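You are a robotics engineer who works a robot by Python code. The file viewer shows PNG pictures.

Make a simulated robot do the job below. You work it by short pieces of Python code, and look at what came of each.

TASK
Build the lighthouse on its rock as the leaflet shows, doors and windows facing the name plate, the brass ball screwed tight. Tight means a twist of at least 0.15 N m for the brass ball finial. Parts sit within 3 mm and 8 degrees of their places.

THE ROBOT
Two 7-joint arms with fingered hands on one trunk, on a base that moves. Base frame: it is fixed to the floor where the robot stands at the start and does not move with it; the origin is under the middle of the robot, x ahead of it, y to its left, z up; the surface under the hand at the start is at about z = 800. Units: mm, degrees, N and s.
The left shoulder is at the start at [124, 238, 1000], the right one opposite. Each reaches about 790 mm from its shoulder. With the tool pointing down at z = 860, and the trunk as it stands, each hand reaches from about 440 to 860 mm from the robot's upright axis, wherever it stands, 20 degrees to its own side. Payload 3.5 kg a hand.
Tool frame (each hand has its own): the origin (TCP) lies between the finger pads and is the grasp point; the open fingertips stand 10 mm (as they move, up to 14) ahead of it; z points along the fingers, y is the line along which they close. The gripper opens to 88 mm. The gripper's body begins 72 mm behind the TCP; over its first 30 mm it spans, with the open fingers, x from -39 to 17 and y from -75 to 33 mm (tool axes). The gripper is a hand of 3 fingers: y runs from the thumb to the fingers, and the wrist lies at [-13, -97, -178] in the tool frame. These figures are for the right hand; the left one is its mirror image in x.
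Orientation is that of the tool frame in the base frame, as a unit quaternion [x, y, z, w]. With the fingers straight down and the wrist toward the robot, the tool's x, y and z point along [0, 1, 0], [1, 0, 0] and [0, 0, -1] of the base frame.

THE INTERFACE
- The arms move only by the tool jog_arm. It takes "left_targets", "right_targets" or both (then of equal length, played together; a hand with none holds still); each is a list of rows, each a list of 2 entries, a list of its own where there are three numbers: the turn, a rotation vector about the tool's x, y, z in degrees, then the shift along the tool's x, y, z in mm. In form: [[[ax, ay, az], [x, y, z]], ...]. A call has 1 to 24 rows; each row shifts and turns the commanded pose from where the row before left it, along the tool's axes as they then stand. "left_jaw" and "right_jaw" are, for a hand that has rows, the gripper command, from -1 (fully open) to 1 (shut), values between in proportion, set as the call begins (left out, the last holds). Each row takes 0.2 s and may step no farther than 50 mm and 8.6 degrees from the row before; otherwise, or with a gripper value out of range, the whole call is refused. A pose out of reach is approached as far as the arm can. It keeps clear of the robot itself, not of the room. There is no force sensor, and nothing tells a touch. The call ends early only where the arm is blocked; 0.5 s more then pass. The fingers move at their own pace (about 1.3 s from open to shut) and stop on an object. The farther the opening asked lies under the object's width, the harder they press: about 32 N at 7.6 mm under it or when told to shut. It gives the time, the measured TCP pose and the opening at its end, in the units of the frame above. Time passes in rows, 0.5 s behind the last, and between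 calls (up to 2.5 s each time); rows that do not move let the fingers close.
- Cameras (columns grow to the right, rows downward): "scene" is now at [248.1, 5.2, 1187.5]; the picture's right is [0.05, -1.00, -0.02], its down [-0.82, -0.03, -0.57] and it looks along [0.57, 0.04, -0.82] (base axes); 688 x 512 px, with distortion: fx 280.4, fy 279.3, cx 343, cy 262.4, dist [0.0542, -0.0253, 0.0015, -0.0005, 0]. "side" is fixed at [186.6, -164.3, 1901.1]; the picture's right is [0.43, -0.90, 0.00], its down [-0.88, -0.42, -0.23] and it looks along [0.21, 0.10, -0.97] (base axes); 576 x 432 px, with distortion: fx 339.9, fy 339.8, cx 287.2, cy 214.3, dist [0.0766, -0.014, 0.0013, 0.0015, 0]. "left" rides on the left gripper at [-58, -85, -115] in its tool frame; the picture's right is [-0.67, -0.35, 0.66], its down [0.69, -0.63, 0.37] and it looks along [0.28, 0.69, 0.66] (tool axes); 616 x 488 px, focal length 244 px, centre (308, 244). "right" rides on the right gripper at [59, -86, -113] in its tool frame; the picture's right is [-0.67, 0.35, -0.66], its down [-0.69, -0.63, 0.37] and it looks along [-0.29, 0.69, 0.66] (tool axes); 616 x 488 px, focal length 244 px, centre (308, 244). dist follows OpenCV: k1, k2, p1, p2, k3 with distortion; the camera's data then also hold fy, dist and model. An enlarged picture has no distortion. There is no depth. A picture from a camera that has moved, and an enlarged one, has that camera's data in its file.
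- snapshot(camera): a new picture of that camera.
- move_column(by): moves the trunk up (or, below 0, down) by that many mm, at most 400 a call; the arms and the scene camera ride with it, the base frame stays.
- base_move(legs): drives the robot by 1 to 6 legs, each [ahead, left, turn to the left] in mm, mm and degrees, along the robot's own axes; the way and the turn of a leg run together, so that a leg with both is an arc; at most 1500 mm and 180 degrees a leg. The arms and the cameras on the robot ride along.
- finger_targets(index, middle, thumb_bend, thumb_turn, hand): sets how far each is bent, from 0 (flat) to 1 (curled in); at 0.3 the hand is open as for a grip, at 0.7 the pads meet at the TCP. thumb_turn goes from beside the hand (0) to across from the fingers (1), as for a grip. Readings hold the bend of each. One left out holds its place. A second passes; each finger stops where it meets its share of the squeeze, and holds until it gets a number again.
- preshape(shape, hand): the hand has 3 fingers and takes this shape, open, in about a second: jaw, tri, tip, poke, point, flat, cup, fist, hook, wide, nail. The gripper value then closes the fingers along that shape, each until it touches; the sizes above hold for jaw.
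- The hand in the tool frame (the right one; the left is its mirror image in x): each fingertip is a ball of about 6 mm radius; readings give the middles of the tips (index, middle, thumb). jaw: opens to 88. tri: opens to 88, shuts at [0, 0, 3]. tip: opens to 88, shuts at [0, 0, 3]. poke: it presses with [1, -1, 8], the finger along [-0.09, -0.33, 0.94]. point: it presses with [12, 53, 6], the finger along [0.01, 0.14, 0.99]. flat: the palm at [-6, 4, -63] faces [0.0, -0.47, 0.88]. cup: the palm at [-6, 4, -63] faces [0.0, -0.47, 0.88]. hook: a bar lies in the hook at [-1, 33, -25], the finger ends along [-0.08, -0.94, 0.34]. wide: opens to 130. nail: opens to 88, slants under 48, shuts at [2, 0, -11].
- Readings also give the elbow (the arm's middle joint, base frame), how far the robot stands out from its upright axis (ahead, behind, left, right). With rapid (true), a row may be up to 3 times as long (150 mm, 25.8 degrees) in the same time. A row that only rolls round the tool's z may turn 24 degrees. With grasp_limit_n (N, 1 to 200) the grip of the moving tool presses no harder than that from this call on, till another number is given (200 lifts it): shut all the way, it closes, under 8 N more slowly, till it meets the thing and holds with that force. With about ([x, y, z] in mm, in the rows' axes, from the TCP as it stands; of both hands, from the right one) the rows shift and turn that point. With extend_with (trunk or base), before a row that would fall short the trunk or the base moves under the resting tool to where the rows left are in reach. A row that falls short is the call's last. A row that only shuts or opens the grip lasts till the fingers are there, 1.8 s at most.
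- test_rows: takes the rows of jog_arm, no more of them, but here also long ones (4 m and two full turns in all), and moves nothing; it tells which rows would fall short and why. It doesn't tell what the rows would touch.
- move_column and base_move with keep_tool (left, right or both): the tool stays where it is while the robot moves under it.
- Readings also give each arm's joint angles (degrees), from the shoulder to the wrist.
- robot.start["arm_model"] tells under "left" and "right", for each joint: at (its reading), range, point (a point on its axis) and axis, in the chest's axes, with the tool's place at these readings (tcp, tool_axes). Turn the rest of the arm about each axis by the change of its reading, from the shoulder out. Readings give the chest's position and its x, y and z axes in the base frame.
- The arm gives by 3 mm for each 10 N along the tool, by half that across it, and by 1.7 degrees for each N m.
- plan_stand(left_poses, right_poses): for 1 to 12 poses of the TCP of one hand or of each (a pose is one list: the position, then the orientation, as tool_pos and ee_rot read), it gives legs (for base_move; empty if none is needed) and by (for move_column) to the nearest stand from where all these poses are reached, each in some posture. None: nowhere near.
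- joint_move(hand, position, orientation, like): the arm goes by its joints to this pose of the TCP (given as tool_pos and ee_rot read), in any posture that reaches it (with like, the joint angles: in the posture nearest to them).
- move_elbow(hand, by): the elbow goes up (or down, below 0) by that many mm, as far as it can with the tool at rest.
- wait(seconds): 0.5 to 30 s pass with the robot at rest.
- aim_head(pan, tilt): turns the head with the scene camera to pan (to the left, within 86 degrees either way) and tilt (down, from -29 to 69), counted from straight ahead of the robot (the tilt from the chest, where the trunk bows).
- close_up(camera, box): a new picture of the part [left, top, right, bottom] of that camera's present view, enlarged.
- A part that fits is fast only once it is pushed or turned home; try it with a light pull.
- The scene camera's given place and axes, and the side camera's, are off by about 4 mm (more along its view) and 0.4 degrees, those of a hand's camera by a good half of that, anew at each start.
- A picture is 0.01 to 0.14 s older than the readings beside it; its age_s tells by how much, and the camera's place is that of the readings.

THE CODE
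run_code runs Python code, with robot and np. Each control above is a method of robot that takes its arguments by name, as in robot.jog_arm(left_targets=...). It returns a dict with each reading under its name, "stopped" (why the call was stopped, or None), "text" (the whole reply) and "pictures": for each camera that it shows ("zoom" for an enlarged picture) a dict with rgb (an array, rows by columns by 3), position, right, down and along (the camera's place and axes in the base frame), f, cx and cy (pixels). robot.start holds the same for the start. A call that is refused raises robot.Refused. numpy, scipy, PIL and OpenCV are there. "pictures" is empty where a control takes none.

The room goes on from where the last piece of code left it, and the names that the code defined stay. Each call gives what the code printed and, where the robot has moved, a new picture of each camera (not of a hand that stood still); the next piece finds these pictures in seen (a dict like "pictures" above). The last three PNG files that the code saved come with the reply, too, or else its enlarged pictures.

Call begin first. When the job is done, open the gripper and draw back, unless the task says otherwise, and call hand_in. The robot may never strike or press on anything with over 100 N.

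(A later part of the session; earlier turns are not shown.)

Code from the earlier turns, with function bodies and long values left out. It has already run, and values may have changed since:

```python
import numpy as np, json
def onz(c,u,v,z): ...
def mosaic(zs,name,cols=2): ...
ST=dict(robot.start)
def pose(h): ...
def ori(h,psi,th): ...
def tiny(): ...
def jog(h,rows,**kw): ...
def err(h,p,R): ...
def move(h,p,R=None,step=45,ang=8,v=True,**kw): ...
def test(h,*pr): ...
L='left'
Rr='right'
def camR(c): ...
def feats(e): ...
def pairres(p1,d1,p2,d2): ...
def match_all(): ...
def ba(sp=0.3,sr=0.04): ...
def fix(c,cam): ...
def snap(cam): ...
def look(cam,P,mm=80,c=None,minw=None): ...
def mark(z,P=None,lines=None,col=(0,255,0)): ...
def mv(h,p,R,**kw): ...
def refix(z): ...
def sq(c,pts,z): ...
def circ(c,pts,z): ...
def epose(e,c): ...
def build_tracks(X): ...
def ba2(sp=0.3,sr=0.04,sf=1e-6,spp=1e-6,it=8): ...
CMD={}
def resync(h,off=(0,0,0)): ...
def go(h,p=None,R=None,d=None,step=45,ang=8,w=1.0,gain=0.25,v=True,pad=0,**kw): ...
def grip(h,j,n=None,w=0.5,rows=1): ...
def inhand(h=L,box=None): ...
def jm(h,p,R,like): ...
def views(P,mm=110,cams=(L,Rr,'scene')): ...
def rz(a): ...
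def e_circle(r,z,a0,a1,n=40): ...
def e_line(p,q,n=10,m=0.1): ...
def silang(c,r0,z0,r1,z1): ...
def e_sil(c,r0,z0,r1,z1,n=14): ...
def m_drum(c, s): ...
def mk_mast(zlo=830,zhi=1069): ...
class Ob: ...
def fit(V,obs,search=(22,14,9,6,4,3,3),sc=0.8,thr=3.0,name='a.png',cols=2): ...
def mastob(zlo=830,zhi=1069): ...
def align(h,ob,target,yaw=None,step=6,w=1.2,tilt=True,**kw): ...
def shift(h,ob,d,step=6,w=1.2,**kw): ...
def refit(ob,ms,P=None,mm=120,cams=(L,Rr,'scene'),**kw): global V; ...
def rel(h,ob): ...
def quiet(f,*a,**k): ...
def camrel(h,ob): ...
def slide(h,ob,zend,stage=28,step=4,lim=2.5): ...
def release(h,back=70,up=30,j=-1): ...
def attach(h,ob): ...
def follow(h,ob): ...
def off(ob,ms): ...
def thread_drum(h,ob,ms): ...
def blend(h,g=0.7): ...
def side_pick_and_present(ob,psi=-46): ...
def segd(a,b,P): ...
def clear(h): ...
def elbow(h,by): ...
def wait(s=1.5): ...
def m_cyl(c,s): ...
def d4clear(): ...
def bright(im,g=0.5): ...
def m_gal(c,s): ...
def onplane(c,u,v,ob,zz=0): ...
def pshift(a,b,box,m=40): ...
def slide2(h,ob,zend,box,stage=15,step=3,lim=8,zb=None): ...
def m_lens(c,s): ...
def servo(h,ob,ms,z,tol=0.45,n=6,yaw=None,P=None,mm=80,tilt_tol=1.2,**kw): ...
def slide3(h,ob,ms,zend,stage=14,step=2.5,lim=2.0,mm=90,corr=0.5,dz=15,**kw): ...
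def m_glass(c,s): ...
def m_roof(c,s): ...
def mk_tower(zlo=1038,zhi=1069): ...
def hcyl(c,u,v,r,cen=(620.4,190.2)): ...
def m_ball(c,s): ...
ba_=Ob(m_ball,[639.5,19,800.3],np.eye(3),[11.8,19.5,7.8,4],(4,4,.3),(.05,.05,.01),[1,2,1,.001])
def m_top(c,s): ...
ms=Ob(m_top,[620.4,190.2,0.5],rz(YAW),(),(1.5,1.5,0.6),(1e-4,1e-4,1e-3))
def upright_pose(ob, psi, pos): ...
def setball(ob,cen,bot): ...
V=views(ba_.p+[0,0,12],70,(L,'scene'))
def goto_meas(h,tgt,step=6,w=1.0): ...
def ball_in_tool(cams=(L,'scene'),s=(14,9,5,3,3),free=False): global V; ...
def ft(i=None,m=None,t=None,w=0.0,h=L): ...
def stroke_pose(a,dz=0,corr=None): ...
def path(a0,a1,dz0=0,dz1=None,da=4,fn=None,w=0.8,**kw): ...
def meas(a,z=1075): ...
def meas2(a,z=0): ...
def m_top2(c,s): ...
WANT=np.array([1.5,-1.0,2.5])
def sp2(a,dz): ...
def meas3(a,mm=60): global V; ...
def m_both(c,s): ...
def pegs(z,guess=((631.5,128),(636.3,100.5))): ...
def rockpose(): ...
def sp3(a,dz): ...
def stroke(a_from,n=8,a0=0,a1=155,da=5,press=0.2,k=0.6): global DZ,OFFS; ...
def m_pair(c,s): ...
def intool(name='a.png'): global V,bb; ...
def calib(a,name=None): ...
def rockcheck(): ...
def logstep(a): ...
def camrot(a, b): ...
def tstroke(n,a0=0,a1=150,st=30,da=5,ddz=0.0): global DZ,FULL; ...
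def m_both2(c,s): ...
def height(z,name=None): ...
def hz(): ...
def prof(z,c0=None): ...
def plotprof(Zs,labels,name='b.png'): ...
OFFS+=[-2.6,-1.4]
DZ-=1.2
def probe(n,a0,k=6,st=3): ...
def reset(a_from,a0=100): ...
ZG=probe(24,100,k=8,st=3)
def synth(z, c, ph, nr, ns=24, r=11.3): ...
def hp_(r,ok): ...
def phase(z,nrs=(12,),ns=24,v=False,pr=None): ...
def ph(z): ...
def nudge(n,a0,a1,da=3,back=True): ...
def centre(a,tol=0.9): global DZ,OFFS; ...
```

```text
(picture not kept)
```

```python
Z=[look('scene',[620,200,950],330),look(L,[620,204,1060],110),look(Rr,[625,180,850],260),look('scene',[620,204,1050],90)]
mosaic(Z,'a.png');tiny();print(ST['left_fingertips'],ST['right_fingertips'],err(Rr,*CMD[Rr]))
```

```text
[[-5.1, 25.0, 3.0], [9.1, 23.7, 3.2], [0.7, -26.0, 3.0]] [[5.2, 31.8, 2.5], [-8.7, 32.8, 3.4], [0.1, -33.5, 3.3]] (array([-1.3,  3.2,  5.9]), array([ 0.12, -0.63,  0.29]))
at 1305 s; pictures: a.png, t.png
```

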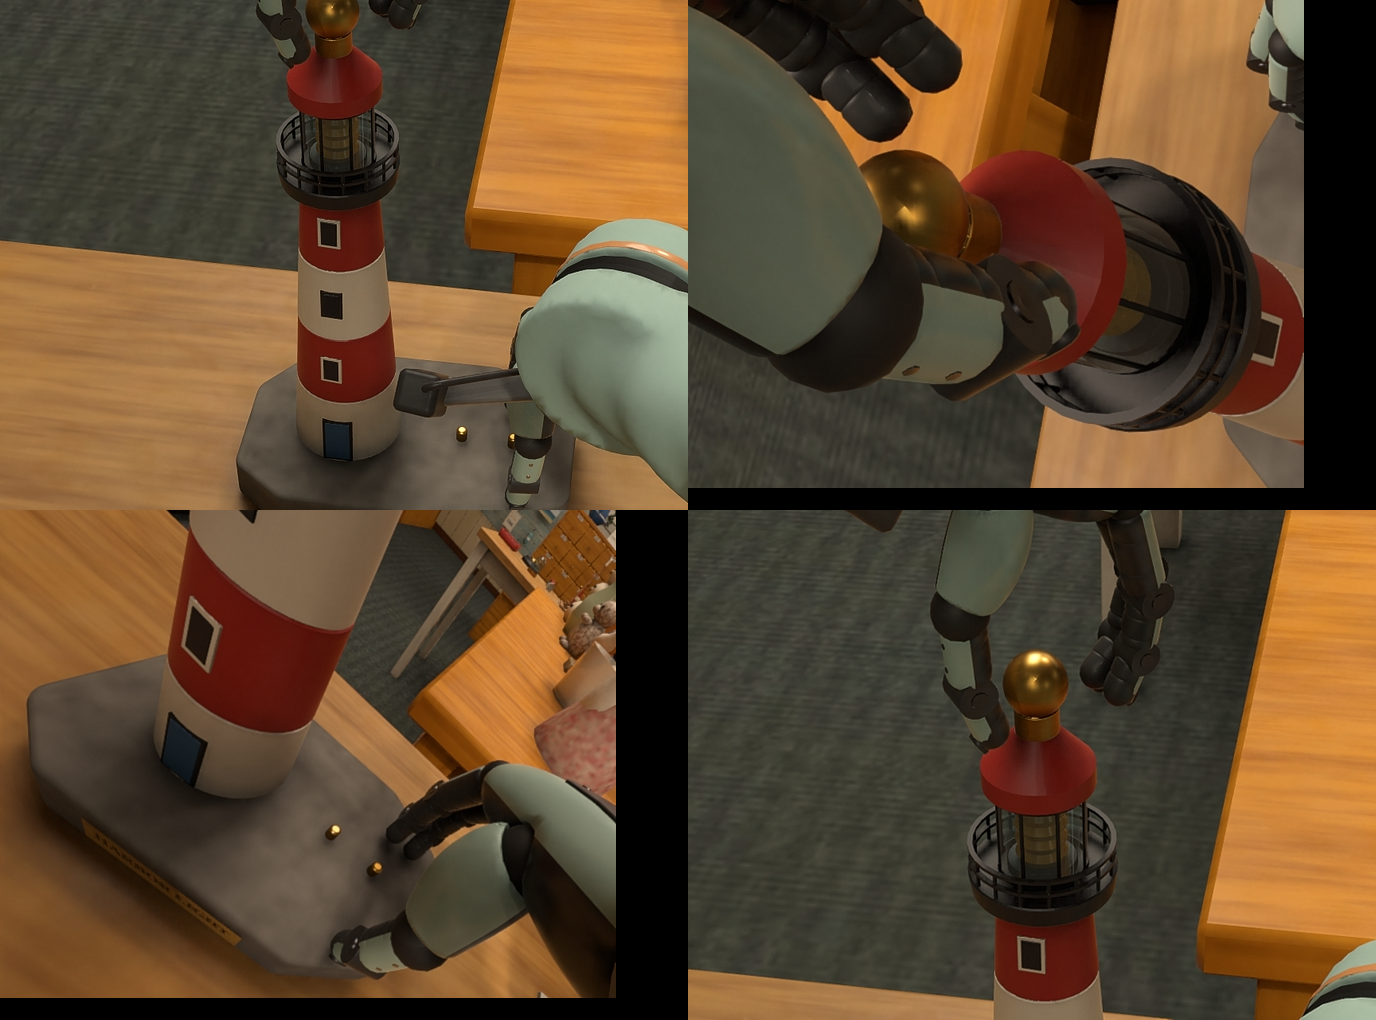

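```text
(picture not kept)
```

```python
zl=look(L,[626,205,1070],80);zs=look('scene',[626,205,1070],80)
pr=prof(hz());print(pr[1])
zh=hz();r,c=prof(zh);cen=onz(zh,c[0]+.5,c[1]+.5,1078.6);print(cen)
ms.p[:2]=cen[:2];ba_.p=ms.p+[-0.3,-0.4,1060.4]
d=calib(102,'a.png');tiny()
```

```text
[213.55 278.98  98.8 ]
[ 626.57  204.25 1078.6 ]
a 102 in tool [11.5  0.2  1.1] d [7.  7.3 1.4] ball [  -0.52   -0.45 1060.26]
at 1305 s; pictures: a.png, t.png
```

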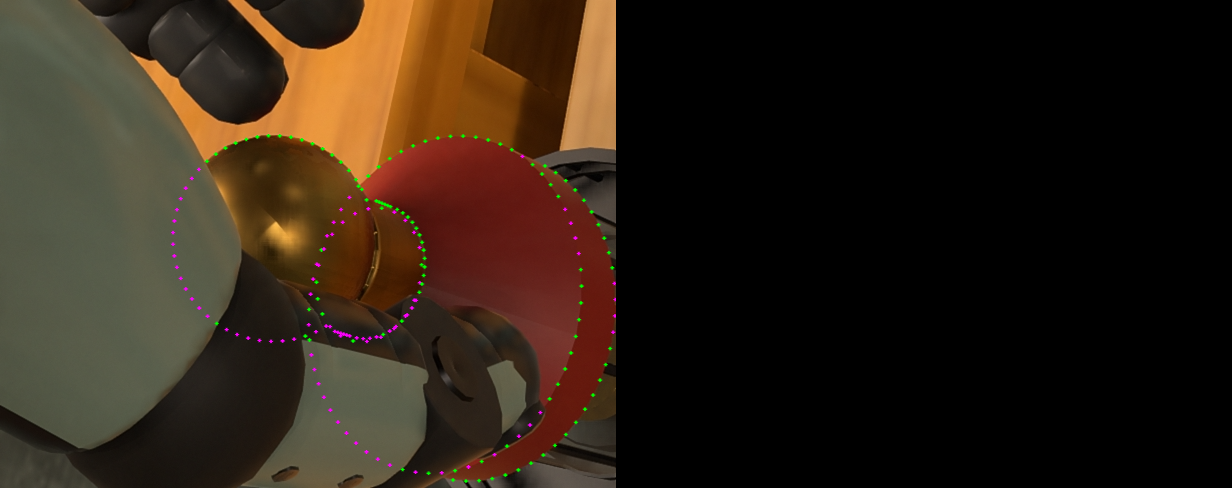

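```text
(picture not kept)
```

```python
OFFS=OFFS+d[:2];DZ+=0.5
p,R=sp3(102,DZ);quiet(go,L,p,R,step=3,w=0.5,gain=0)
go(Rr,d=[0,0,12],step=3,w=0.4,gain=0);go(Rr,d=[0,5,0],step=3,w=0.3,gain=0);go(Rr,d=[0,0,-12.5],step=3,w=0.6,gain=0)
rockcheck()
WANT=np.array([1.0,-0.5,2.0])
path(102,98,DZ,fn=sp3,w=0);path(98,102,DZ,fn=sp3,da=3)
centre(102);centre(102);print('open',ph(hz()));mosaic([hz()],'a.png');tiny()
```

```text
right at [630.0, 105.4, 842.7] err [ 0.   1.4 -0.3] [0.2 0.  0.1] q [ 77.   0. -58.  38.  54. -59.  66.] elb [ 333. -143. 1068.] w 53.4
right at [629.3, 110.7, 843.4] err [-0.7  1.7  0.4] [0.2 0.  0.1] q [ 78.  -1. -58.  36.  54. -59.  66.] elb [ 330. -138. 1073.] w 53.4
right at [631.3, 111.4, 835.0] err [1.3 2.4 4.5] [-0.1 -0.6  0.2] q [ 80.  -1. -66.  32.  59. -53.  66.] elb [ 329. -128. 1082.] w 53.9
   pegs [[633.3, 143.1], [635.8, 116.7]] yaw 5.4
  in tool [ 0.5 -0.1  2.1]
  in tool [ 0.5 -0.2  2.1]
open (4.0, 0.47)
at 1315 s; pictures: scene, right, left, side, a.png, t.png
```

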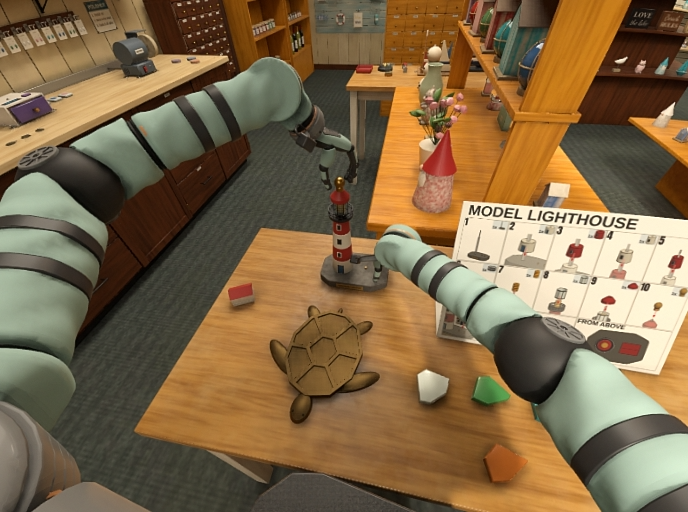

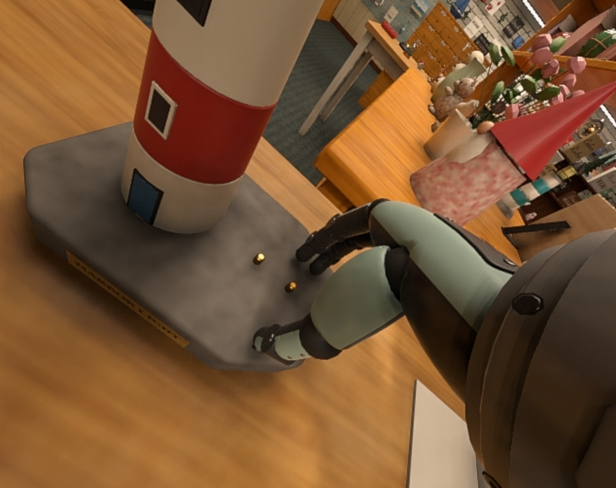

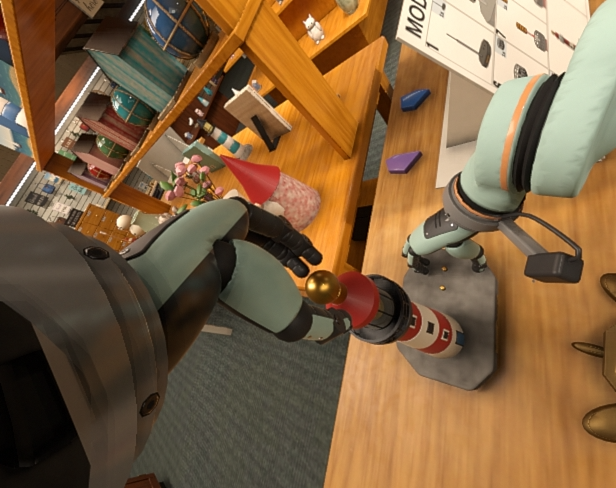

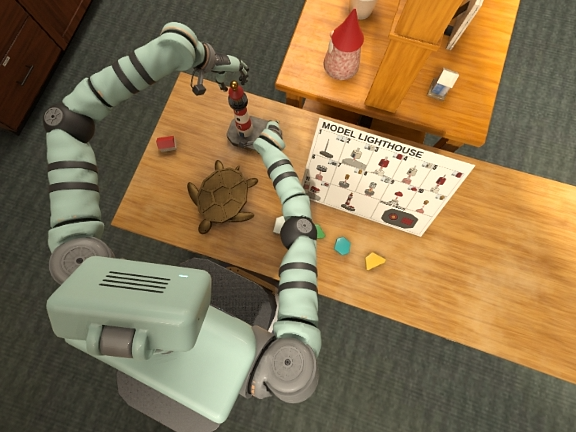

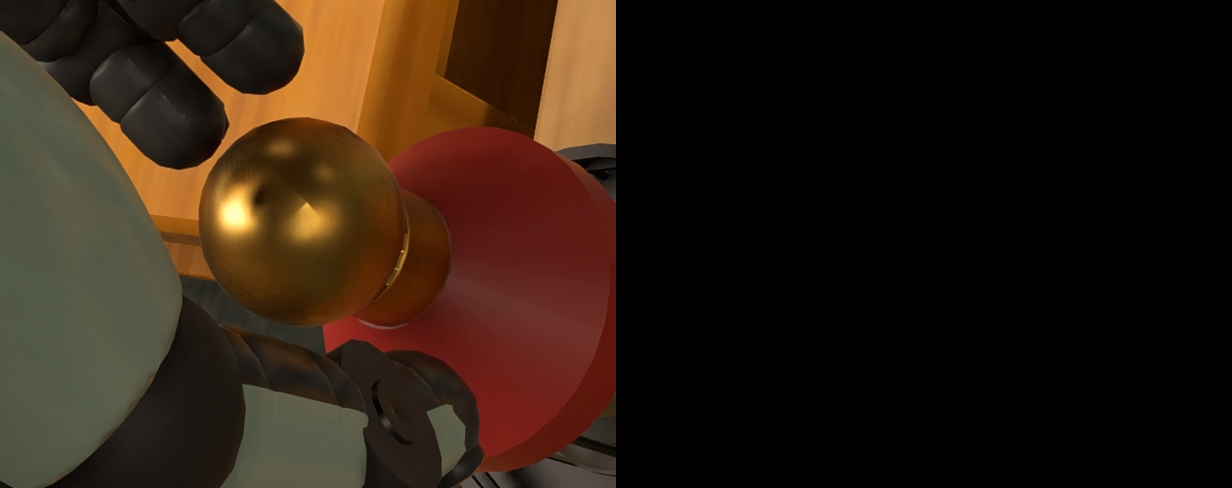

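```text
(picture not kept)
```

```python
def tighten(n,a0=102,steps=(9,4,4)):
    p_=ph(hz());fo=snap(L);quiet(grip,L,1,n,w=0.3);a=a0;logstep(a)
    for s in steps:
        path(a,a+s,DZ,fn=sp3,da=4.5,w=0);a+=s;logstep(a)
        t=np.array(ST['left_fingertips'])
        if ST['left_gripper_width']<9.5 or t[2,0]<-4.5 or t[0,0]<-9.5: break
    f0=snap(L);quiet(grip,L,0.15,w=0.6);f1=snap(L)
    print('spring',camrot(f0,f1),'phase',p_,'->',ph(hz()));rockcheck();return a
a=tighten(32);tiny()
```

```text
a 102 err [-4.2  0.3 -3.9] rot [-0.21 -0.1  -0.13] w 12.4 [[-5.1, 12.8, 3.0], [10.4, 11.3, 1.8], [-1.7, -13.0, 2.0]]
  a 111 err [-3.3  0.8 -3.7] rot [-0.45 -0.43 -0.06] w 12.3 [[-4.0, 13.3, 2.4], [10.8, 10.1, 1.6], [-2.1, -13.4, 1.8]]
  a 115 err [-3.7  0.9 -3.6] rot [-0.28 -0.23 -0.01] w 12.2 [[-4.0, 13.3, 2.4], [10.8, 10.1, 1.6], [0.4, -13.1, 1.9]]
  a 119 err [-3.1  0.8 -3.5] rot [-0.4  -0.25  0.11] w 12.1 [[-4.0, 13.3, 2.4], [10.8, 10.1, 1.6], [0.4, -13.1, 1.9]]
spring (array([ 0.03, -0.02, -0.18]), 281, 481) phase (4.0, 0.47) -> (9.2, 0.58)
   pegs [[634.8, 142.9], [637.4, 116.3]] yaw 5.4
at 1323 s; pictures: scene, left, side, t.png
```

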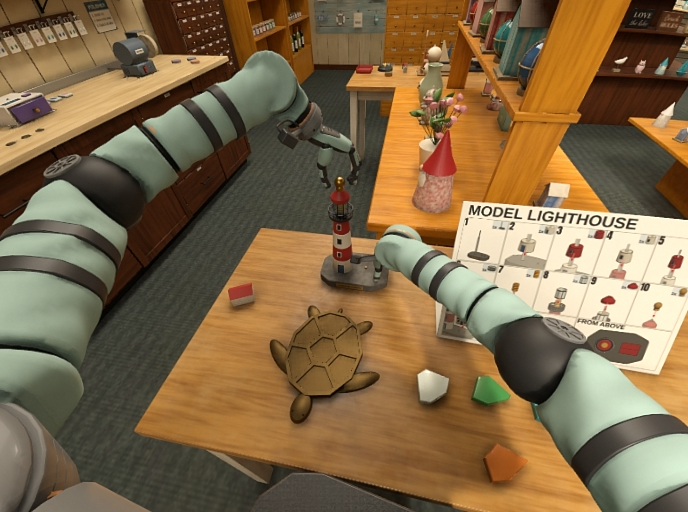

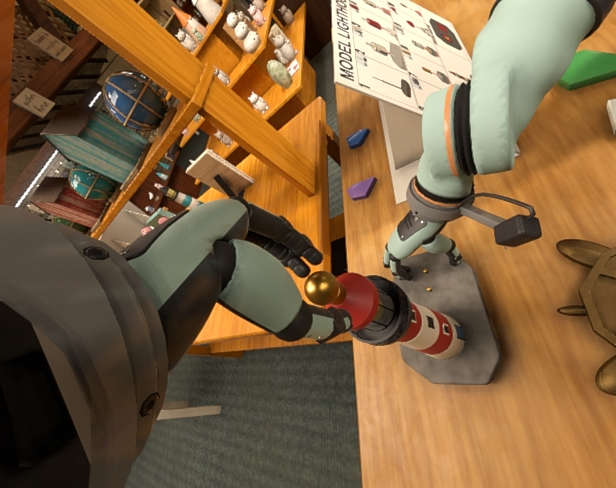

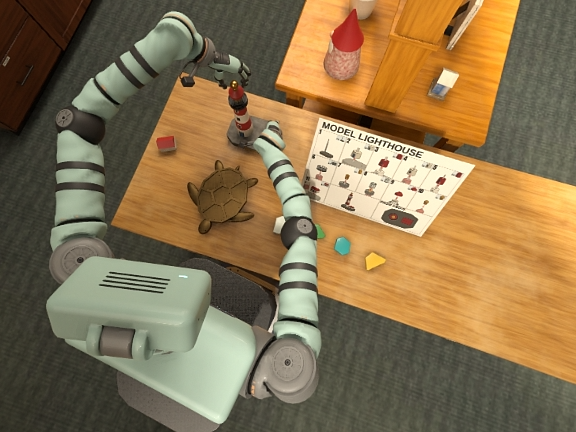

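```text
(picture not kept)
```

```python
def again(a,n=32,steps=(9,4,4)):
    path(a,98,DZ,fn=sp3,da=6,w=0);path(98,102,DZ,fn=sp3,da=3);centre(102);return tighten(n,steps=steps)
a=again(a);a=again(a);tiny()
```

```text
in tool [ 1.3 -0.7  2.3]
  a 102 err [-3.7 -0.5 -4.5] rot [-0.15 -0.2  -0.38] w 8.7 [[-5.4, 11.0, 4.7], [9.4, 11.3, 2.9], [-1.1, -12.5, 1.3]]
  a 111 err [-2.4 -0.3 -5.7] rot [-0.23 -0.34  0.16] w 9.3 [[-5.6, 12.2, 3.7], [9.8, 10.1, 3.1], [-1.0, -13.0, 2.4]]
spring (array([-0.1 , -0.06, -0.49]), 137, 426) phase (9.3, 0.5) -> (10.9, 0.44)
   pegs [[634.9, 143.0], [637.5, 116.5]] yaw 5.7
  in tool [ 0.9 -1.1  2.4]
  a 102 err [-3.8 -0.1 -6.5] rot [-0.26 -0.26 -0.02] w 10.7 [[-6.1, 11.8, 2.7], [10.8, 12.7, 2.7], [-0.1, -11.8, 1.4]]
  a 111 err [-3.8  0.3 -6.1] rot [-0.17 -0.19  0.05] w 10.4 [[-6.1, 11.8, 2.7], [11.0, 11.0, 1.6], [-2.2, -12.5, 2.5]]
  a 115 err [-3.7  0.9 -5.2] rot [-0.28 -0.23  0.13] w 10.2 [[-6.1, 11.8, 2.7], [11.2, 10.4, 2.2], [-2.8, -12.5, 2.2]]
  a 119 err [-4.   0.8 -5.1] rot [-0.11 -0.4   0.  ] w 10.1 [[-6.1, 11.8, 2.7], [11.2, 10.4, 2.2], [-2.7, -10.8, 2.0]]
spring (array([-0.24,  0.06, -0.28]), 243, 470) phase (10.0, 0.54) -> (8.7, 0.56)
   pegs [[635.1, 142.5], [637.5, 116.1]] yaw 5.2
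at 1343 s; pictures: scene, side, t.png
```

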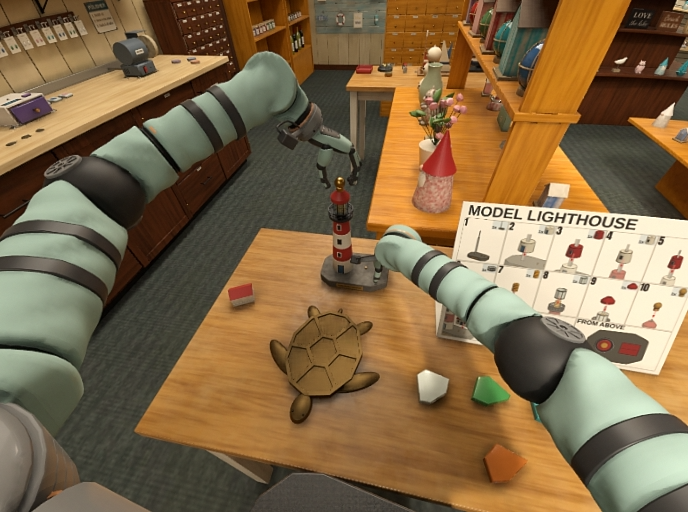

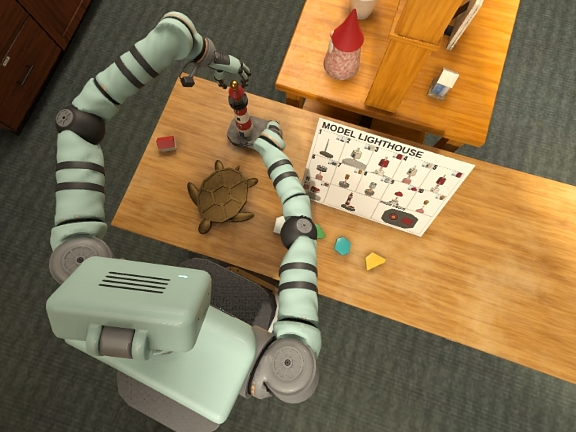

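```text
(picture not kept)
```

```python
def tighten2(n,a0=102,steps=(4,4,4,4,4)):
    p_=ph(hz());quiet(grip,L,1,n,w=0.3);a=a0;logstep(a);print('     phase',ph(hz()))
    for s in steps:
        path(a,a+s,DZ,fn=sp3,da=4.5,w=0);a+=s;logstep(a);print('     phase',ph(hz()))
        t=np.array(ST['left_fingertips'])
        if ST['left_gripper_width']<8.5 or t[2,0]<-4.5 or t[0,0]<-9.5: break
    f0=snap(L);quiet(grip,L,0.15,w=0.6);f1=snap(L)
    print('spring',camrot(f0,f1),'phase',p_,'->',ph(hz()));logstep('open');rockcheck();return a
WANT=np.array([1.0,-0.5,3.0])
path(a,98,DZ,fn=sp3,da=6,w=0);path(98,102,DZ,fn=sp3,da=3);centre(102);a=tighten2(30);tiny()
```

```text
in tool [ 2.9 -2.5  2.5]
  a 102 err [-3.4  2.4 -3.6] rot [-0.   -0.26 -0.02] w 12.6 [[-5.1, 13.5, 3.2], [9.2, 11.8, 3.4], [-0.4, -15.0, 1.9]]
     phase (9.7, 0.32)
  a 106 err [-3.4  1.  -4.2] rot [-0.22 -0.35 -0.33] w 12.5 [[-5.1, 13.5, 3.2], [9.2, 11.8, 3.4], [-0.5, -13.6, 1.5]]
     phase (6.4, 0.32)
  a 110 err [-3.1  1.4 -4.1] rot [-0.21 -0.09 -0.18] w 12.5 [[-5.1, 13.5, 3.2], [8.8, 10.6, 2.1], [-1.7, -13.9, 1.3]]
     phase (9.2, 0.06)
  a 114 err [-2.9  0.9 -3.1] rot [-0.03 -0.25  0.11] w 12.4 [[-5.1, 13.5, 3.2], [9.1, 11.4, 3.7], [-1.7, -13.9, 1.3]]
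     phase (9.3, 0.18)
  a 118 err [-3.   0.8 -3. ] rot [-0.04  0.11 -0.02] w 12.4 [[-5.1, 13.5, 3.2], [9.1, 11.4, 3.7], [-1.7, -13.9, 1.3]]
     phase (3.5, 0.26)
  a 122 err [-2.9  0.8 -2.9] rot [ 0.21 -0.3   0.1 ] w 12.4 [[-5.1, 13.5, 3.2], [9.1, 11.4, 3.7], [-1.7, -13.9, 1.3]]
     phase (0.2, 0.34)
spring (array([-0.15, -0.02, -0.27]), 251, 467) phase (9.8, 0.52) -> (0.2, 0.45)
  a open err [-5.   0.1 -2.8] rot [ 0.13 -0.44 -0.12] w 36.9 [[-5.2, 25.6, 3.2], [9.0, 24.9, 3.1], [0.8, -25.5, 2.8]]
   pegs [[634.9, 142.5], [637.4, 116.1]] yaw 5.5
at 1359 s; pictures: scene, side, t.png
```

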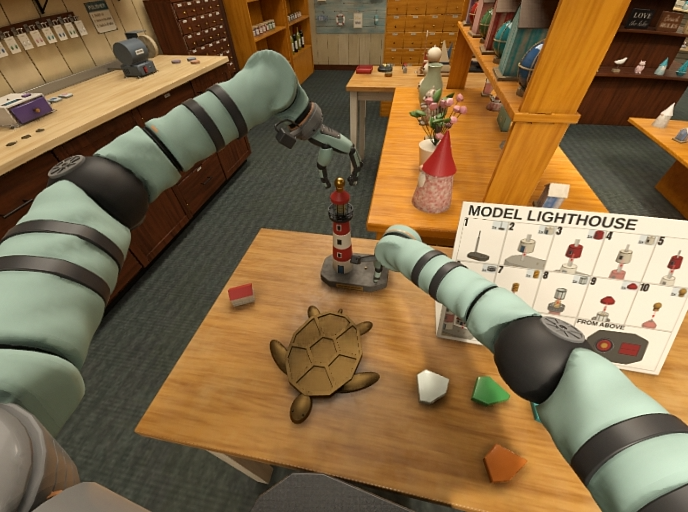

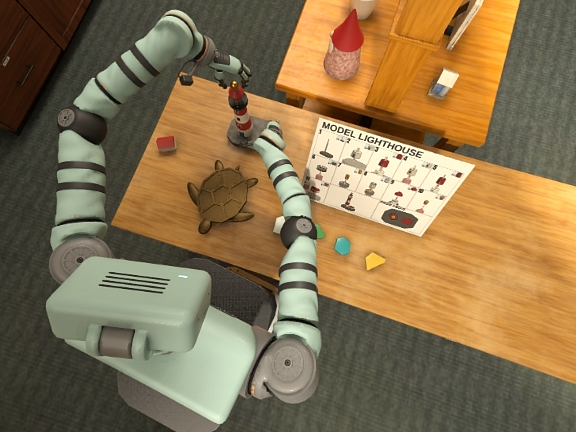

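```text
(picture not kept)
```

```python
def again2(a,n=32,steps=(8,4,4,4,4)):
    path(a,98,DZ,fn=sp3,da=6,w=0);path(98,102,DZ,fn=sp3,da=3);centre(102);return tighten2(n,steps=steps)
a=again2(a);a=again2(a);tiny()
```

```text
in tool [0.7 0.3 2.9]
  a 102 err [-3.5  1.5 -4.7] rot [-0.05 -0.41 -0.02] w 12.4 [[-5.9, 12.8, 3.6], [8.9, 12.4, 3.0], [-0.6, -12.6, 1.3]]
     phase (13.4, 0.37)
  a 110 err [-1.8  0.7 -4.3] rot [-0.12 -0.3  -0.23] w 12.2 [[-6.0, 14.4, 2.8], [8.7, 11.3, 2.5], [-2.3, -13.4, 2.6]]
     phase (0.4, 0.41)
  a 114 err [-1.7  1.  -4.3] rot [-0.46 -0.42 -0.29] w 12.1 [[-6.0, 14.4, 2.8], [9.6, 10.1, 1.9], [-2.6, -12.6, 2.2]]
     phase (13.8, 0.37)
  a 118 err [-1.6  0.3 -4.4] rot [-0.18 -0.18 -0.02] w 11.6 [[-6.0, 14.4, 2.8], [10.5, 9.2, 1.8], [-2.6, -12.6, 2.2]]
     phase (11.6, 0.34)
  a 122 err [-3.6 -0.1 -3.9] rot [-0.48 -0.38 -0.23] w 11.6 [[-6.4, 13.1, 2.9], [10.5, 9.2, 1.8], [-1.9, -11.7, 2.1]]
     phase (7.6, 0.29)
  a 126 err [-3.2  0.3 -4.1] rot [-0.28 -0.31 -0.15] w 11.6 [[-6.4, 13.1, 2.9], [8.7, 11.8, 2.6], [-0.9, -11.5, 1.5]]
     phase (3.7, 0.16)
spring (array([-0.03,  0.08, -0.3 ]), 219, 457) phase (14.0, 0.43) -> (3.3, 0.52)
  a open err [-3.8  0.9 -2.2] rot [-0.16 -0.28 -0.29] w 38.7 [[-5.1, 24.0, 2.6], [9.0, 25.0, 2.9], [-0.2, -25.4, 2.4]]
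   pegs [[635.0, 141.1], [637.6, 114.6]] yaw 5.7
  in tool [ 2.4 -0.7  3.3]
  a 102 err [-3.9 -0.5 -1.1] rot [ 0.   -0.   -0.13] w 15.5 [[-3.6, 14.3, 3.3], [10.4, 10.1, 1.9], [0.1, -14.6, 2.4]]
     phase (4.2, 0.29)
  a 110 err [-2.5  1.4 -0.3] rot [-0.34 -0.39  0.18] w 12.1 [[-5.0, 12.8, 3.2], [10.8, 7.9, 1.4], [-1.8, -13.5, 2.0]]
     phase (2.9, 0.34)
  a 114 err [-2.1  1.8 -0. ] rot [-0.24 -0.33 -0.04] w 11.5 [[-5.3, 14.4, 2.5], [10.8, 7.9, 1.4], [-3.4, -13.3, 1.6]]
     phase (2.2, 0.34)
  a 118 err [-2.7  1.2 -0.4] rot [-0.18 -0.54  0.2 ] w 11.2 [[-5.3, 14.4, 2.5], [10.0, 8.2, 2.2], [-3.4, -13.3, 1.6]]
     phase (13.3, 0.19)
  a 122 err [-2.3  2.  -0.4] rot [-0.28 -0.68  0.35] w 11.0 [[-5.3, 14.4, 2.5], [10.4, 8.5, 2.1], [-2.5, -13.0, 1.7]]
     phase (8.5, 0.32)
  a 126 err [-2.1  1.9 -0.3] rot [-0.19 -0.64  0.43] w 11.2 [[-6.2, 14.2, 3.4], [10.4, 8.5, 2.1], [-2.5, -13.0, 1.7]]
     phase (3.8, 0.3)
spring (array([ 0.08,  0.2 , -0.59]), 203, 452) phase (4.0, 0.45) -> (3.1, 0.56)
  a open err [-3.9  0.9 -1.4] rot [-0.25 -0.42 -0.15] w 37.4 [[-4.9, 24.9, 3.9], [8.6, 25.5, 3.5], [-0.2, -25.2, 1.9]]
   pegs [[634.4, 141.0], [637.4, 114.7]] yaw 6.3
at 1387 s; pictures: scene, left, side, t.png
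```

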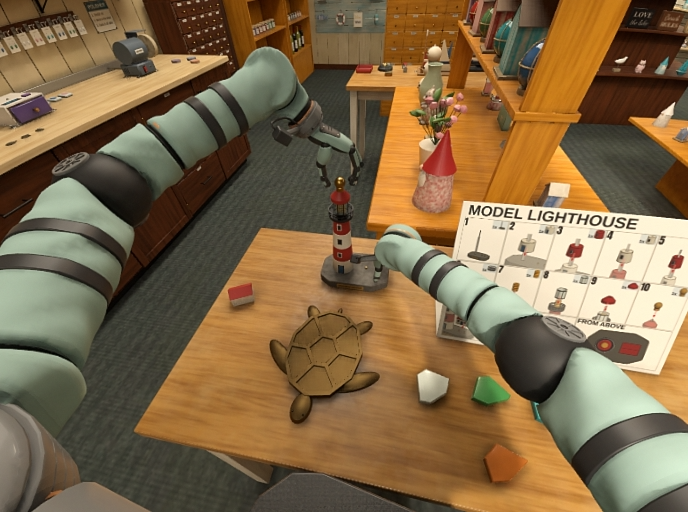

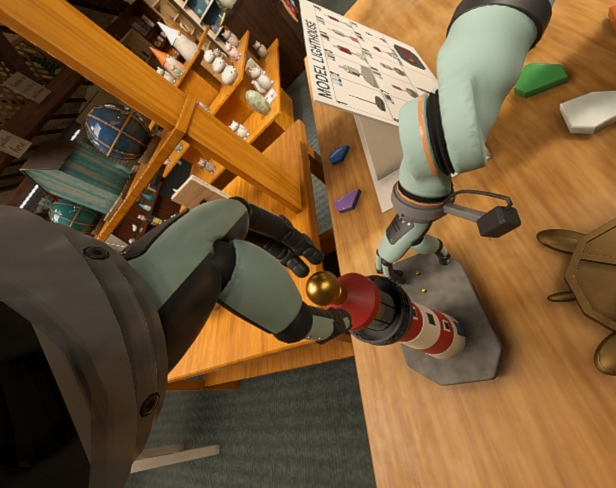

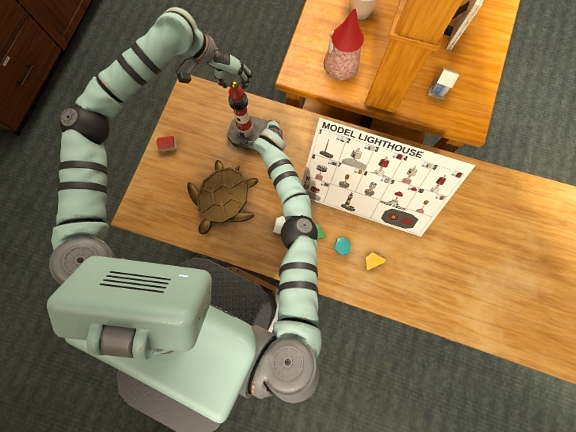

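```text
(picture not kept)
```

```python
a=again2(a);a=again2(a);tiny()
```

```text
in tool [ 1.9 -1.7  3.9]
  a 102 err [-3.5  1.3 -1.6] rot [ 0.1  -0.46 -0.02] w 14.1 [[-4.9, 13.7, 3.1], [10.7, 11.9, 4.0], [-1.1, -13.7, 2.3]]
     phase (4.6, 0.3)
  a 110 err [-3.9  1.4  0.6] rot [-0.29 -0.49 -0.44] w 12.9 [[-4.4, 14.0, 3.6], [11.0, 12.0, 3.6], [-2.3, -11.6, 1.4]]
     phase (4.5, 0.24)
  a 114 err [-3.5  1.5  0.7] rot [-0.42 -0.52 -0.04] w 12.4 [[-3.3, 14.1, 2.7], [11.0, 10.5, 2.9], [-2.3, -11.6, 1.4]]
     phase (5.8, 0.26)
  a 118 err [-3.3  1.8  0.9] rot [-0.18 -0.54  0.09] w 12.3 [[-3.3, 14.1, 2.7], [11.0, 10.5, 2.9], [-2.5, -12.5, 2.6]]
     phase (2.9, 0.24)
  a 122 err [-3.1  1.9  1.1] rot [-0.31 -0.57  0.24] w 12.4 [[-3.4, 13.4, 3.0], [11.0, 10.5, 2.9], [-2.5, -12.5, 2.6]]
     phase (2.1, 0.21)
  a 126 err [-3.4  2.   1.4] rot [-0.42 -0.23  0.07] w 12.8 [[-4.0, 13.6, 2.4], [11.0, 10.5, 2.9], [-2.7, -11.2, 2.4]]
     phase (1.7, 0.13)
spring (array([ 0.3 ,  0.08, -0.31]), 241, 461) phase (3.5, 0.47) -> (2.3, 0.56)
  a open err [-3.6  1.2 -0.7] rot [-0.22 -0.06 -0.4 ] w 38.5 [[-4.7, 25.7, 3.9], [10.2, 25.4, 2.9], [-0.2, -26.3, 2.0]]
   pegs [[634.4, 141.0], [637.2, 114.5]] yaw 5.9
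  in tool [ 3.3 -0.8  3. ]
  a 102 err [-2.1 -0.  -3.3] rot [-0.15 -0.2  -0.38] w 11.8 [[-6.1, 12.7, 2.8], [9.7, 12.7, 2.6], [-0.6, -14.3, 1.9]]
     phase (4.1, 0.36)
  a 110 err [-1.5  0.8 -3.1] rot [-0.17 -0.19 -0.23] w 11.8 [[-6.1, 13.2, 3.7], [10.7, 10.3, 3.3], [-2.3, -13.2, 2.1]]
     phase (1.9, 0.49)
  a 114 err [-1.8  0.9 -3.1] rot [-0.39 -0.27  0.11] w 11.7 [[-4.6, 12.6, 2.6], [10.7, 10.3, 3.3], [-2.3, -13.2, 2.1]]
     phase (13.3, 0.38)
  a 118 err [-3.5  1.8 -4.3] rot [-0.54 -0.18 -0.02] w 11.7 [[-4.6, 12.6, 2.6], [9.5, 11.1, 1.9], [-3.5, -12.8, 2.0]]
     phase (4.1, 0.35)
  a 122 err [-3.   2.  -4.4] rot [-0.19 -0.18  0.24] w 11.7 [[-4.6, 12.6, 2.6], [10.1, 9.8, 1.7], [-3.5, -12.8, 2.0]]
     phase (0.7, 0.43)
  a 126 err [-2.8  1.8 -4.5] rot [-0.3  -0.2   0.29] w 11.6 [[-4.6, 12.6, 2.6], [10.1, 9.8, 1.7], [-3.5, -12.8, 2.0]]
     phase (11.3, 0.35)
spring (array([-0.05,  0.12, -0.44]), 224, 444) phase (2.4, 0.49) -> (11.9, 0.53)
  a open err [-3.8  1.4 -2.7] rot [-0.19 -0.17 -0.29] w 36.7 [[-4.9, 24.6, 4.2], [9.4, 24.9, 3.0], [-0.6, -26.3, 1.9]]
   pegs [[635.1, 140.9], [638.0, 114.5]] yaw 6.2
at 1415 s; pictures: scene, side, t.png
```

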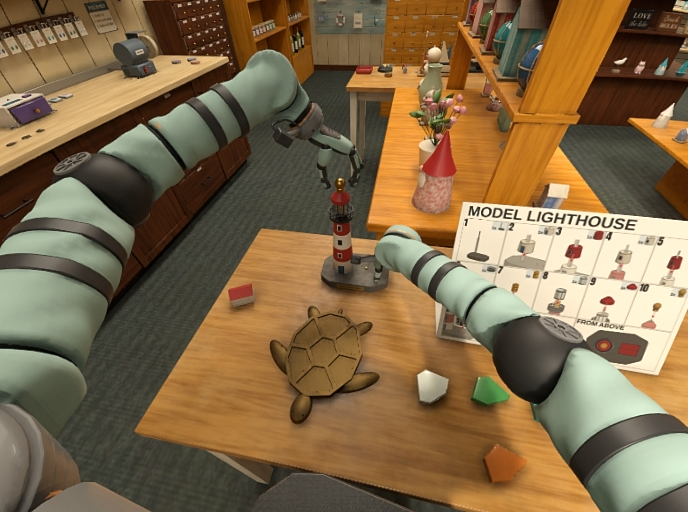

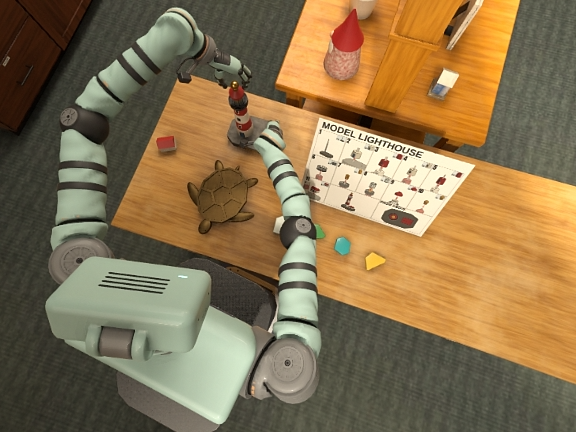

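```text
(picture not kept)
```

```python
WANT=np.array([1.2,-0.7,2.7])
a=again2(a);a=again2(a);tiny()
```

```text
in tool [-0.2  0.   3.4]
  a 102 err [-5.4  0.3 -3.4] rot [-0.31 -0.15  0.23] w 11.9 [[-8.9, 10.7, 3.7], [10.5, 13.2, 3.4], [0.2, -13.9, 1.8]]
     phase (13.1, 0.2)
  a 110 err [-3.1  1.7 -4.4] rot [-0.19 -0.45 -0.33] w 11.4 [[-6.8, 8.6, 2.9], [7.4, 13.0, 4.1], [-1.8, -12.0, 1.5]]
     phase (13.1, 0.11)
  a 114 err [-3.4 -0.1 -3.5] rot [-0.35 -0.38 -0.14] w 11.5 [[-6.8, 8.6, 2.9], [9.1, 13.0, 4.5], [-1.9, -12.5, 1.9]]
     phase (7.5, 0.13)
  a 118 err [-2.5 -2.6 -3.3] rot [-0.14 -0.29 -0.17] w 8.4 [[-4.5, 3.7, 1.1], [5.2, 9.4, 2.2], [-7.0, 1.6, -2.9]]
     phase (9.2, 0.26)
spring (array([ 0.03, -0.09,  0.16]), 256, 462) phase (11.6, 0.46) -> (8.9, 0.51)
  a open err [-4.5  1.2 -1.4] rot [-0.14 -0.29 -0.06] w 38.1 [[-4.6, 24.6, 2.9], [9.8, 25.5, 2.1], [-0.4, -26.5, 3.7]]
   pegs [[635.2, 145.1], [637.4, 119.3]] yaw 4.8
  in tool [ 1.5 -0.9  2.3]
  a 102 err [-3.9 -3.7 -3.1] rot [-0.21 -0.1  -0.64] w 7.5 [[-4.4, 6.1, 1.9], [10.6, 13.4, 2.8], [-6.4, 0.9, -3.6]]
     phase (9.5, 0.21)
  a 110 err [-3.5 -1.2 -2.6] rot [-0.47 -0.07 -0.33] w 4.9 [[-4.8, 5.9, 3.3], [8.5, 11.4, 2.6], [-7.1, 2.7, -1.7]]
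     phase (10.6, 0.3)
spring (array([ 0.1 , -0.18,  0.13]), 219, 429) phase (7.7, 0.62) -> (7.4, 0.51)
  a open err [-3.6  0.8 -2.5] rot [-0.42 -0.18 -0.18] w 38.6 [[-4.5, 25.3, 2.4], [9.1, 25.9, 3.1], [0.7, -25.5, 1.5]]
   pegs [[636.2, 146.4], [637.3, 119.7]] yaw 2.3
at 1435 s; pictures: scene, left, side, t.png
```

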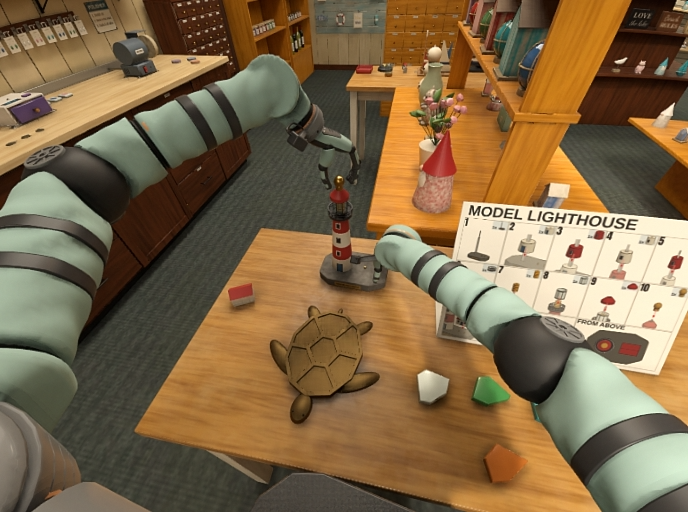

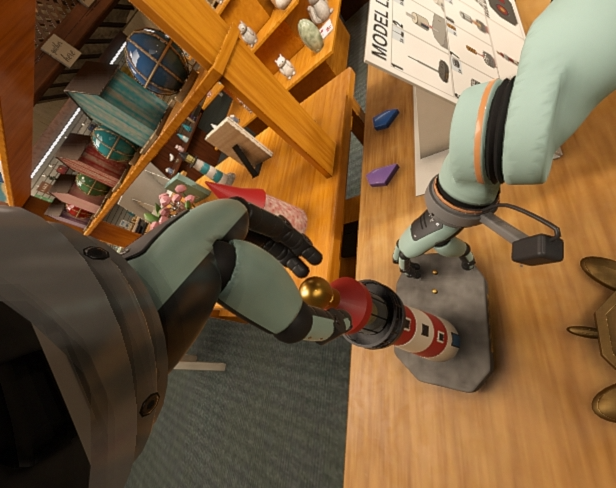

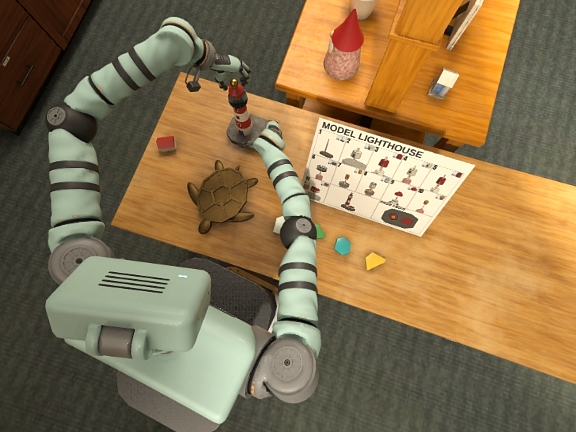

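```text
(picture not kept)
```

```python
zh=hz();r,c=prof(zh);cen=onz(zh,c[0]+.5,c[1]+.5,1078.6);print(cen);ms.p[:2]=cen[:2];ba_.p=ms.p+[-0.3,-0.4,1060.4]
WANT=np.array([2.6,-1.0,3.0])
centre(a)
go(Rr,d=[0,0,12],step=3,w=0.4,gain=0);go(Rr,d=[1,3,0],step=3,w=0.3,gain=0);go(Rr,d=[0,0,-12],step=3,w=0.6,gain=0);rockcheck()
path(a,98,DZ,fn=sp3,da=6,w=0);path(98,102,DZ,fn=sp3,da=3);centre(102);centre(102)
a=tighten2(25,steps=(8,4,4,4));tiny()
```

```text
[ 632.15  207.41 1078.6 ]
  in tool [ 4.  -0.6  2.5]
right at [628.9, 109.5, 842.8] err [-1.1  0.5  0.3] [0.1 0.  0.2] q [ 80.   0. -66.  35.  60. -56.  68.] elb [ 334. -140. 1081.] w 53.2
right at [630.4, 113.2, 842.1] err [-0.6  1.2 -0.4] [0.1 0.  0.2] q [ 80.  -1. -66.  33.  61. -55.  66.] elb [ 332. -131. 1085.] w 53.2
right at [631.8, 112.8, 838.0] err [0.8 0.8 7.5] [ 0.  -0.7  0.1] q [ 82.  -2. -71.  30.  63. -51.  66.] elb [ 328. -127. 1085.] w 53.1
   pegs [[635.5, 145.2], [636.5, 118.5]] yaw 2.1
  in tool [ 3.3 -1.   3.8]
  in tool [ 3.3 -1.   3.8]
  a 102 err [-4.3  0.8 -2.9] rot [-0.   -0.26 -0.38] w 12.3 [[-5.7, 9.5, 3.1], [10.6, 12.4, 3.9], [-0.7, -14.1, 1.8]]
     phase (9.4, 0.19)
  a 110 err [-3.8  1.1 -3. ] rot [-0.38 -0.28 -0.44] w 12.3 [[-3.4, 11.7, 3.2], [10.4, 12.2, 3.7], [-2.2, -13.0, 2.0]]
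     phase (7.8, 0.24)
  a 114 err [-4.1 -0.  -4. ] rot [-0.24 -0.33 -0.65] w 9.5 [[-3.2, 4.4, 1.7], [9.4, 13.0, 3.5], [-2.0, -5.8, -0.1]]
     phase (6.7, 0.33)
  a 118 err [-3.5 -0.4 -3.5] rot [-0.11 -0.04 -0.64] w 4.0 [[-4.5, 3.8, 2.4], [9.8, 10.5, 4.0], [-5.1, -2.8, 0.2]]
     phase (2.4, 0.08)
spring (array([ 0.03, -0.04,  0.24]), 197, 465) phase (8.1, 0.57) -> (8.5, 0.58)
  a open err [-3.7  1.1 -2. ] rot [-0.04  0.11 -0.38] w 37.4 [[-4.9, 23.2, 3.8], [9.1, 24.4, 2.9], [0.2, -26.3, 2.3]]
   pegs [[636.1, 148.8], [636.8, 122.5]] yaw 1.5
at 1456 s; pictures: scene, left, side, t.png
```

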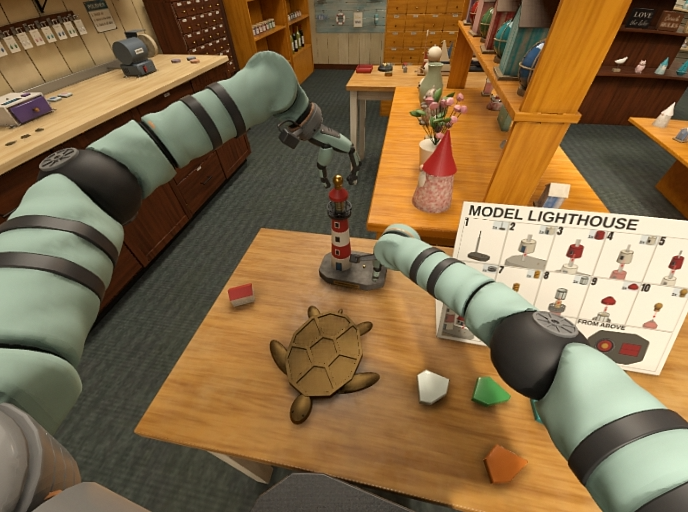

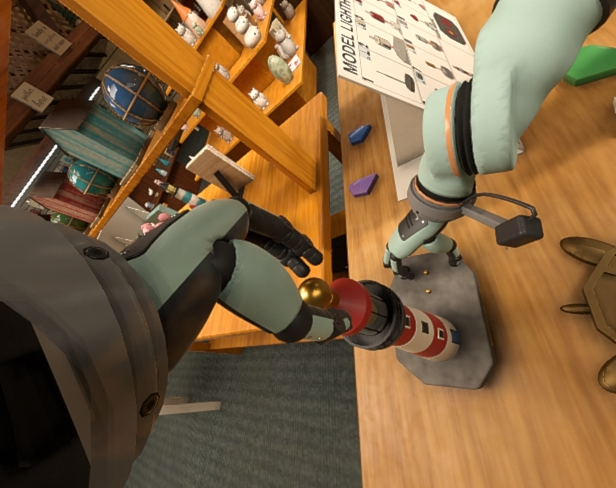

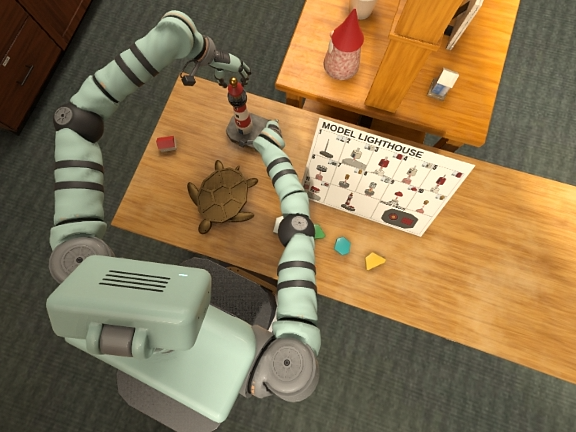

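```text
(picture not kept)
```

```python
zh=hz();r,c=prof(zh);cen=onz(zh,c[0]+.5,c[1]+.5,1078.6);print(cen);ms.p[:2]=cen[:2];ba_.p=ms.p+[-0.3,-0.4,1060.4]
B=np.r_[cen[:2],1078.5]
def side(psi,th=15,back=0,up=0):
    R=ori(L,psi,th);return B-R@np.array([1.5,-1,1.5+back])+[0,0,up],R
p0,R0=CMD[L]
seq=[(p0+[0,0,50],R0),(B+[-20,30,60],ori(L,-100,60)),side(-65,25,55,25),side(-55,15,45),side(-55),side(-70),side(-90)]
test(L,*seq)
```

```text
[ 634.5   210.28 1078.6 ]
every row is in reach
left fingertips at the last pose, as now bent (base frame): [[660.0, 206.0, 1085.0], [661.0, 211.0, 1071.0], [610.0, 209.0, 1080.0]]
at 1456 s; pictures: scene, side, 3070_zoom.png
```

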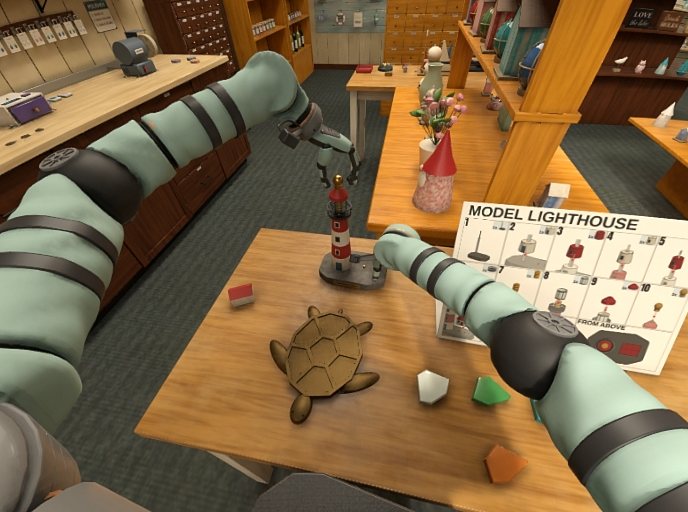

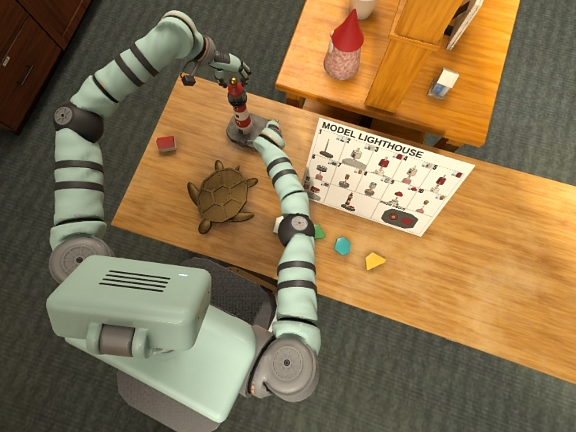

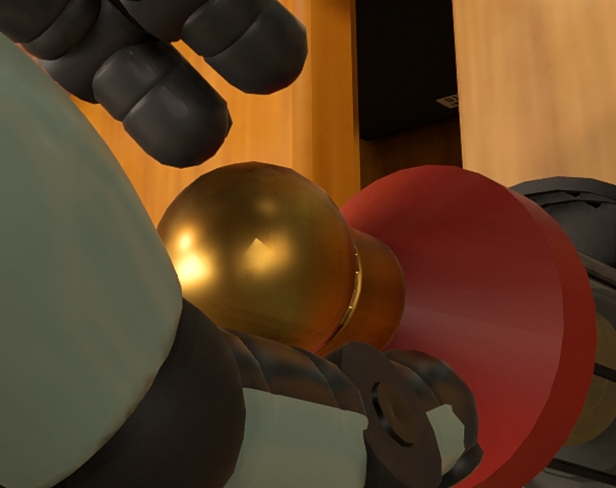

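```python
go(L,*seq[0],step=12,w=0.1,gain=0)
go(L,*seq[1],step=20,ang=7,w=0.1,gain=0);clear(L)
go(L,*seq[2],step=20,ang=7,w=0.1,gain=0);clear(L)
go(L,*side(-60,15,40),step=10,ang=6,w=1.0,gain=0);clear(L)
def intool2(name='a.png',mm=70):
    global V,bb
    V=views([*ms.p[:2],1070],mm,(L,'scene'))
    bb=Ob(m_both,ms.p,np.eye(3),[-0.35,-0.35,1060.3],sp=(2,2,1.0),sr=(.01,.01,.01),ss=(0.2,0.2,0.2))
    quiet(fit,V,[bb],search=(30,22,14,9,6,3,3),thr=2,sc=1.5,name=None);b2=Ob(m_both,bb.p,np.eye(3),bb.shape,sp=(1,1,1.0),sr=(.01,.01,.01))
    quiet(fit,V[:1],[b2],search=(22,14,9,6,3,3),thr=2,sc=0.01,name=name)
    p,R=pose(L);return R.T@(b2.p+b2.shape+[0,0,17.9]-p)
print(intool2(),bb.p);mosaic(V,'b.png');tiny()
```

```text
left at [630.4, 205.2, 1130.5] err [-3.7  0.9 -0.9] [-0.   0.1 -0.4] q [ 93.  56. -60.  63. 131. -86.  -2.] elb [ 322.  388. 1231.] w 37.4
left at [611.0, 242.9, 1137.0] err [-3.5  2.6 -1.5] [-0.2 -0.4 -0.2] q [ 87.  73. -65.  79. 129. -64.  41.] elb [ 263.  459. 1239.] w 37.5
  to mast: forearm 269 hand 130 cam 208 leaflet corner 297 wrist [ 532.  359. 1284.]
left at [610.7, 257.4, 1126.6] err [-3.3  0.9 -2.1] [-0.1 -0.3 -0.2] q [ 75.  86. -70. 104.  67. -17. 115.] elb [ 200.  502. 1226.] w 37.5
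  to mast: forearm 263 hand 133 cam 208 leaflet corner 309 wrist [ 452.  368. 1189.]
left at [611.5, 245.7, 1090.5] err [-4.   0.5 -0.2] [ 0.1 -0.1 -0.3] q [ 48.  76. -43. 107.  32. -23. 145.] elb [ 199.  508. 1134.] w 37.5
  to mast: forearm 243 hand 112 cam 182 leaflet corner 291 wrist [ 440.  350. 1124.]
[ 0.83  3.99 44.25] [635.92 211.3    0.48]
at 1465 s; pictures: scene, left, side, a.png, b.png, t.png
```

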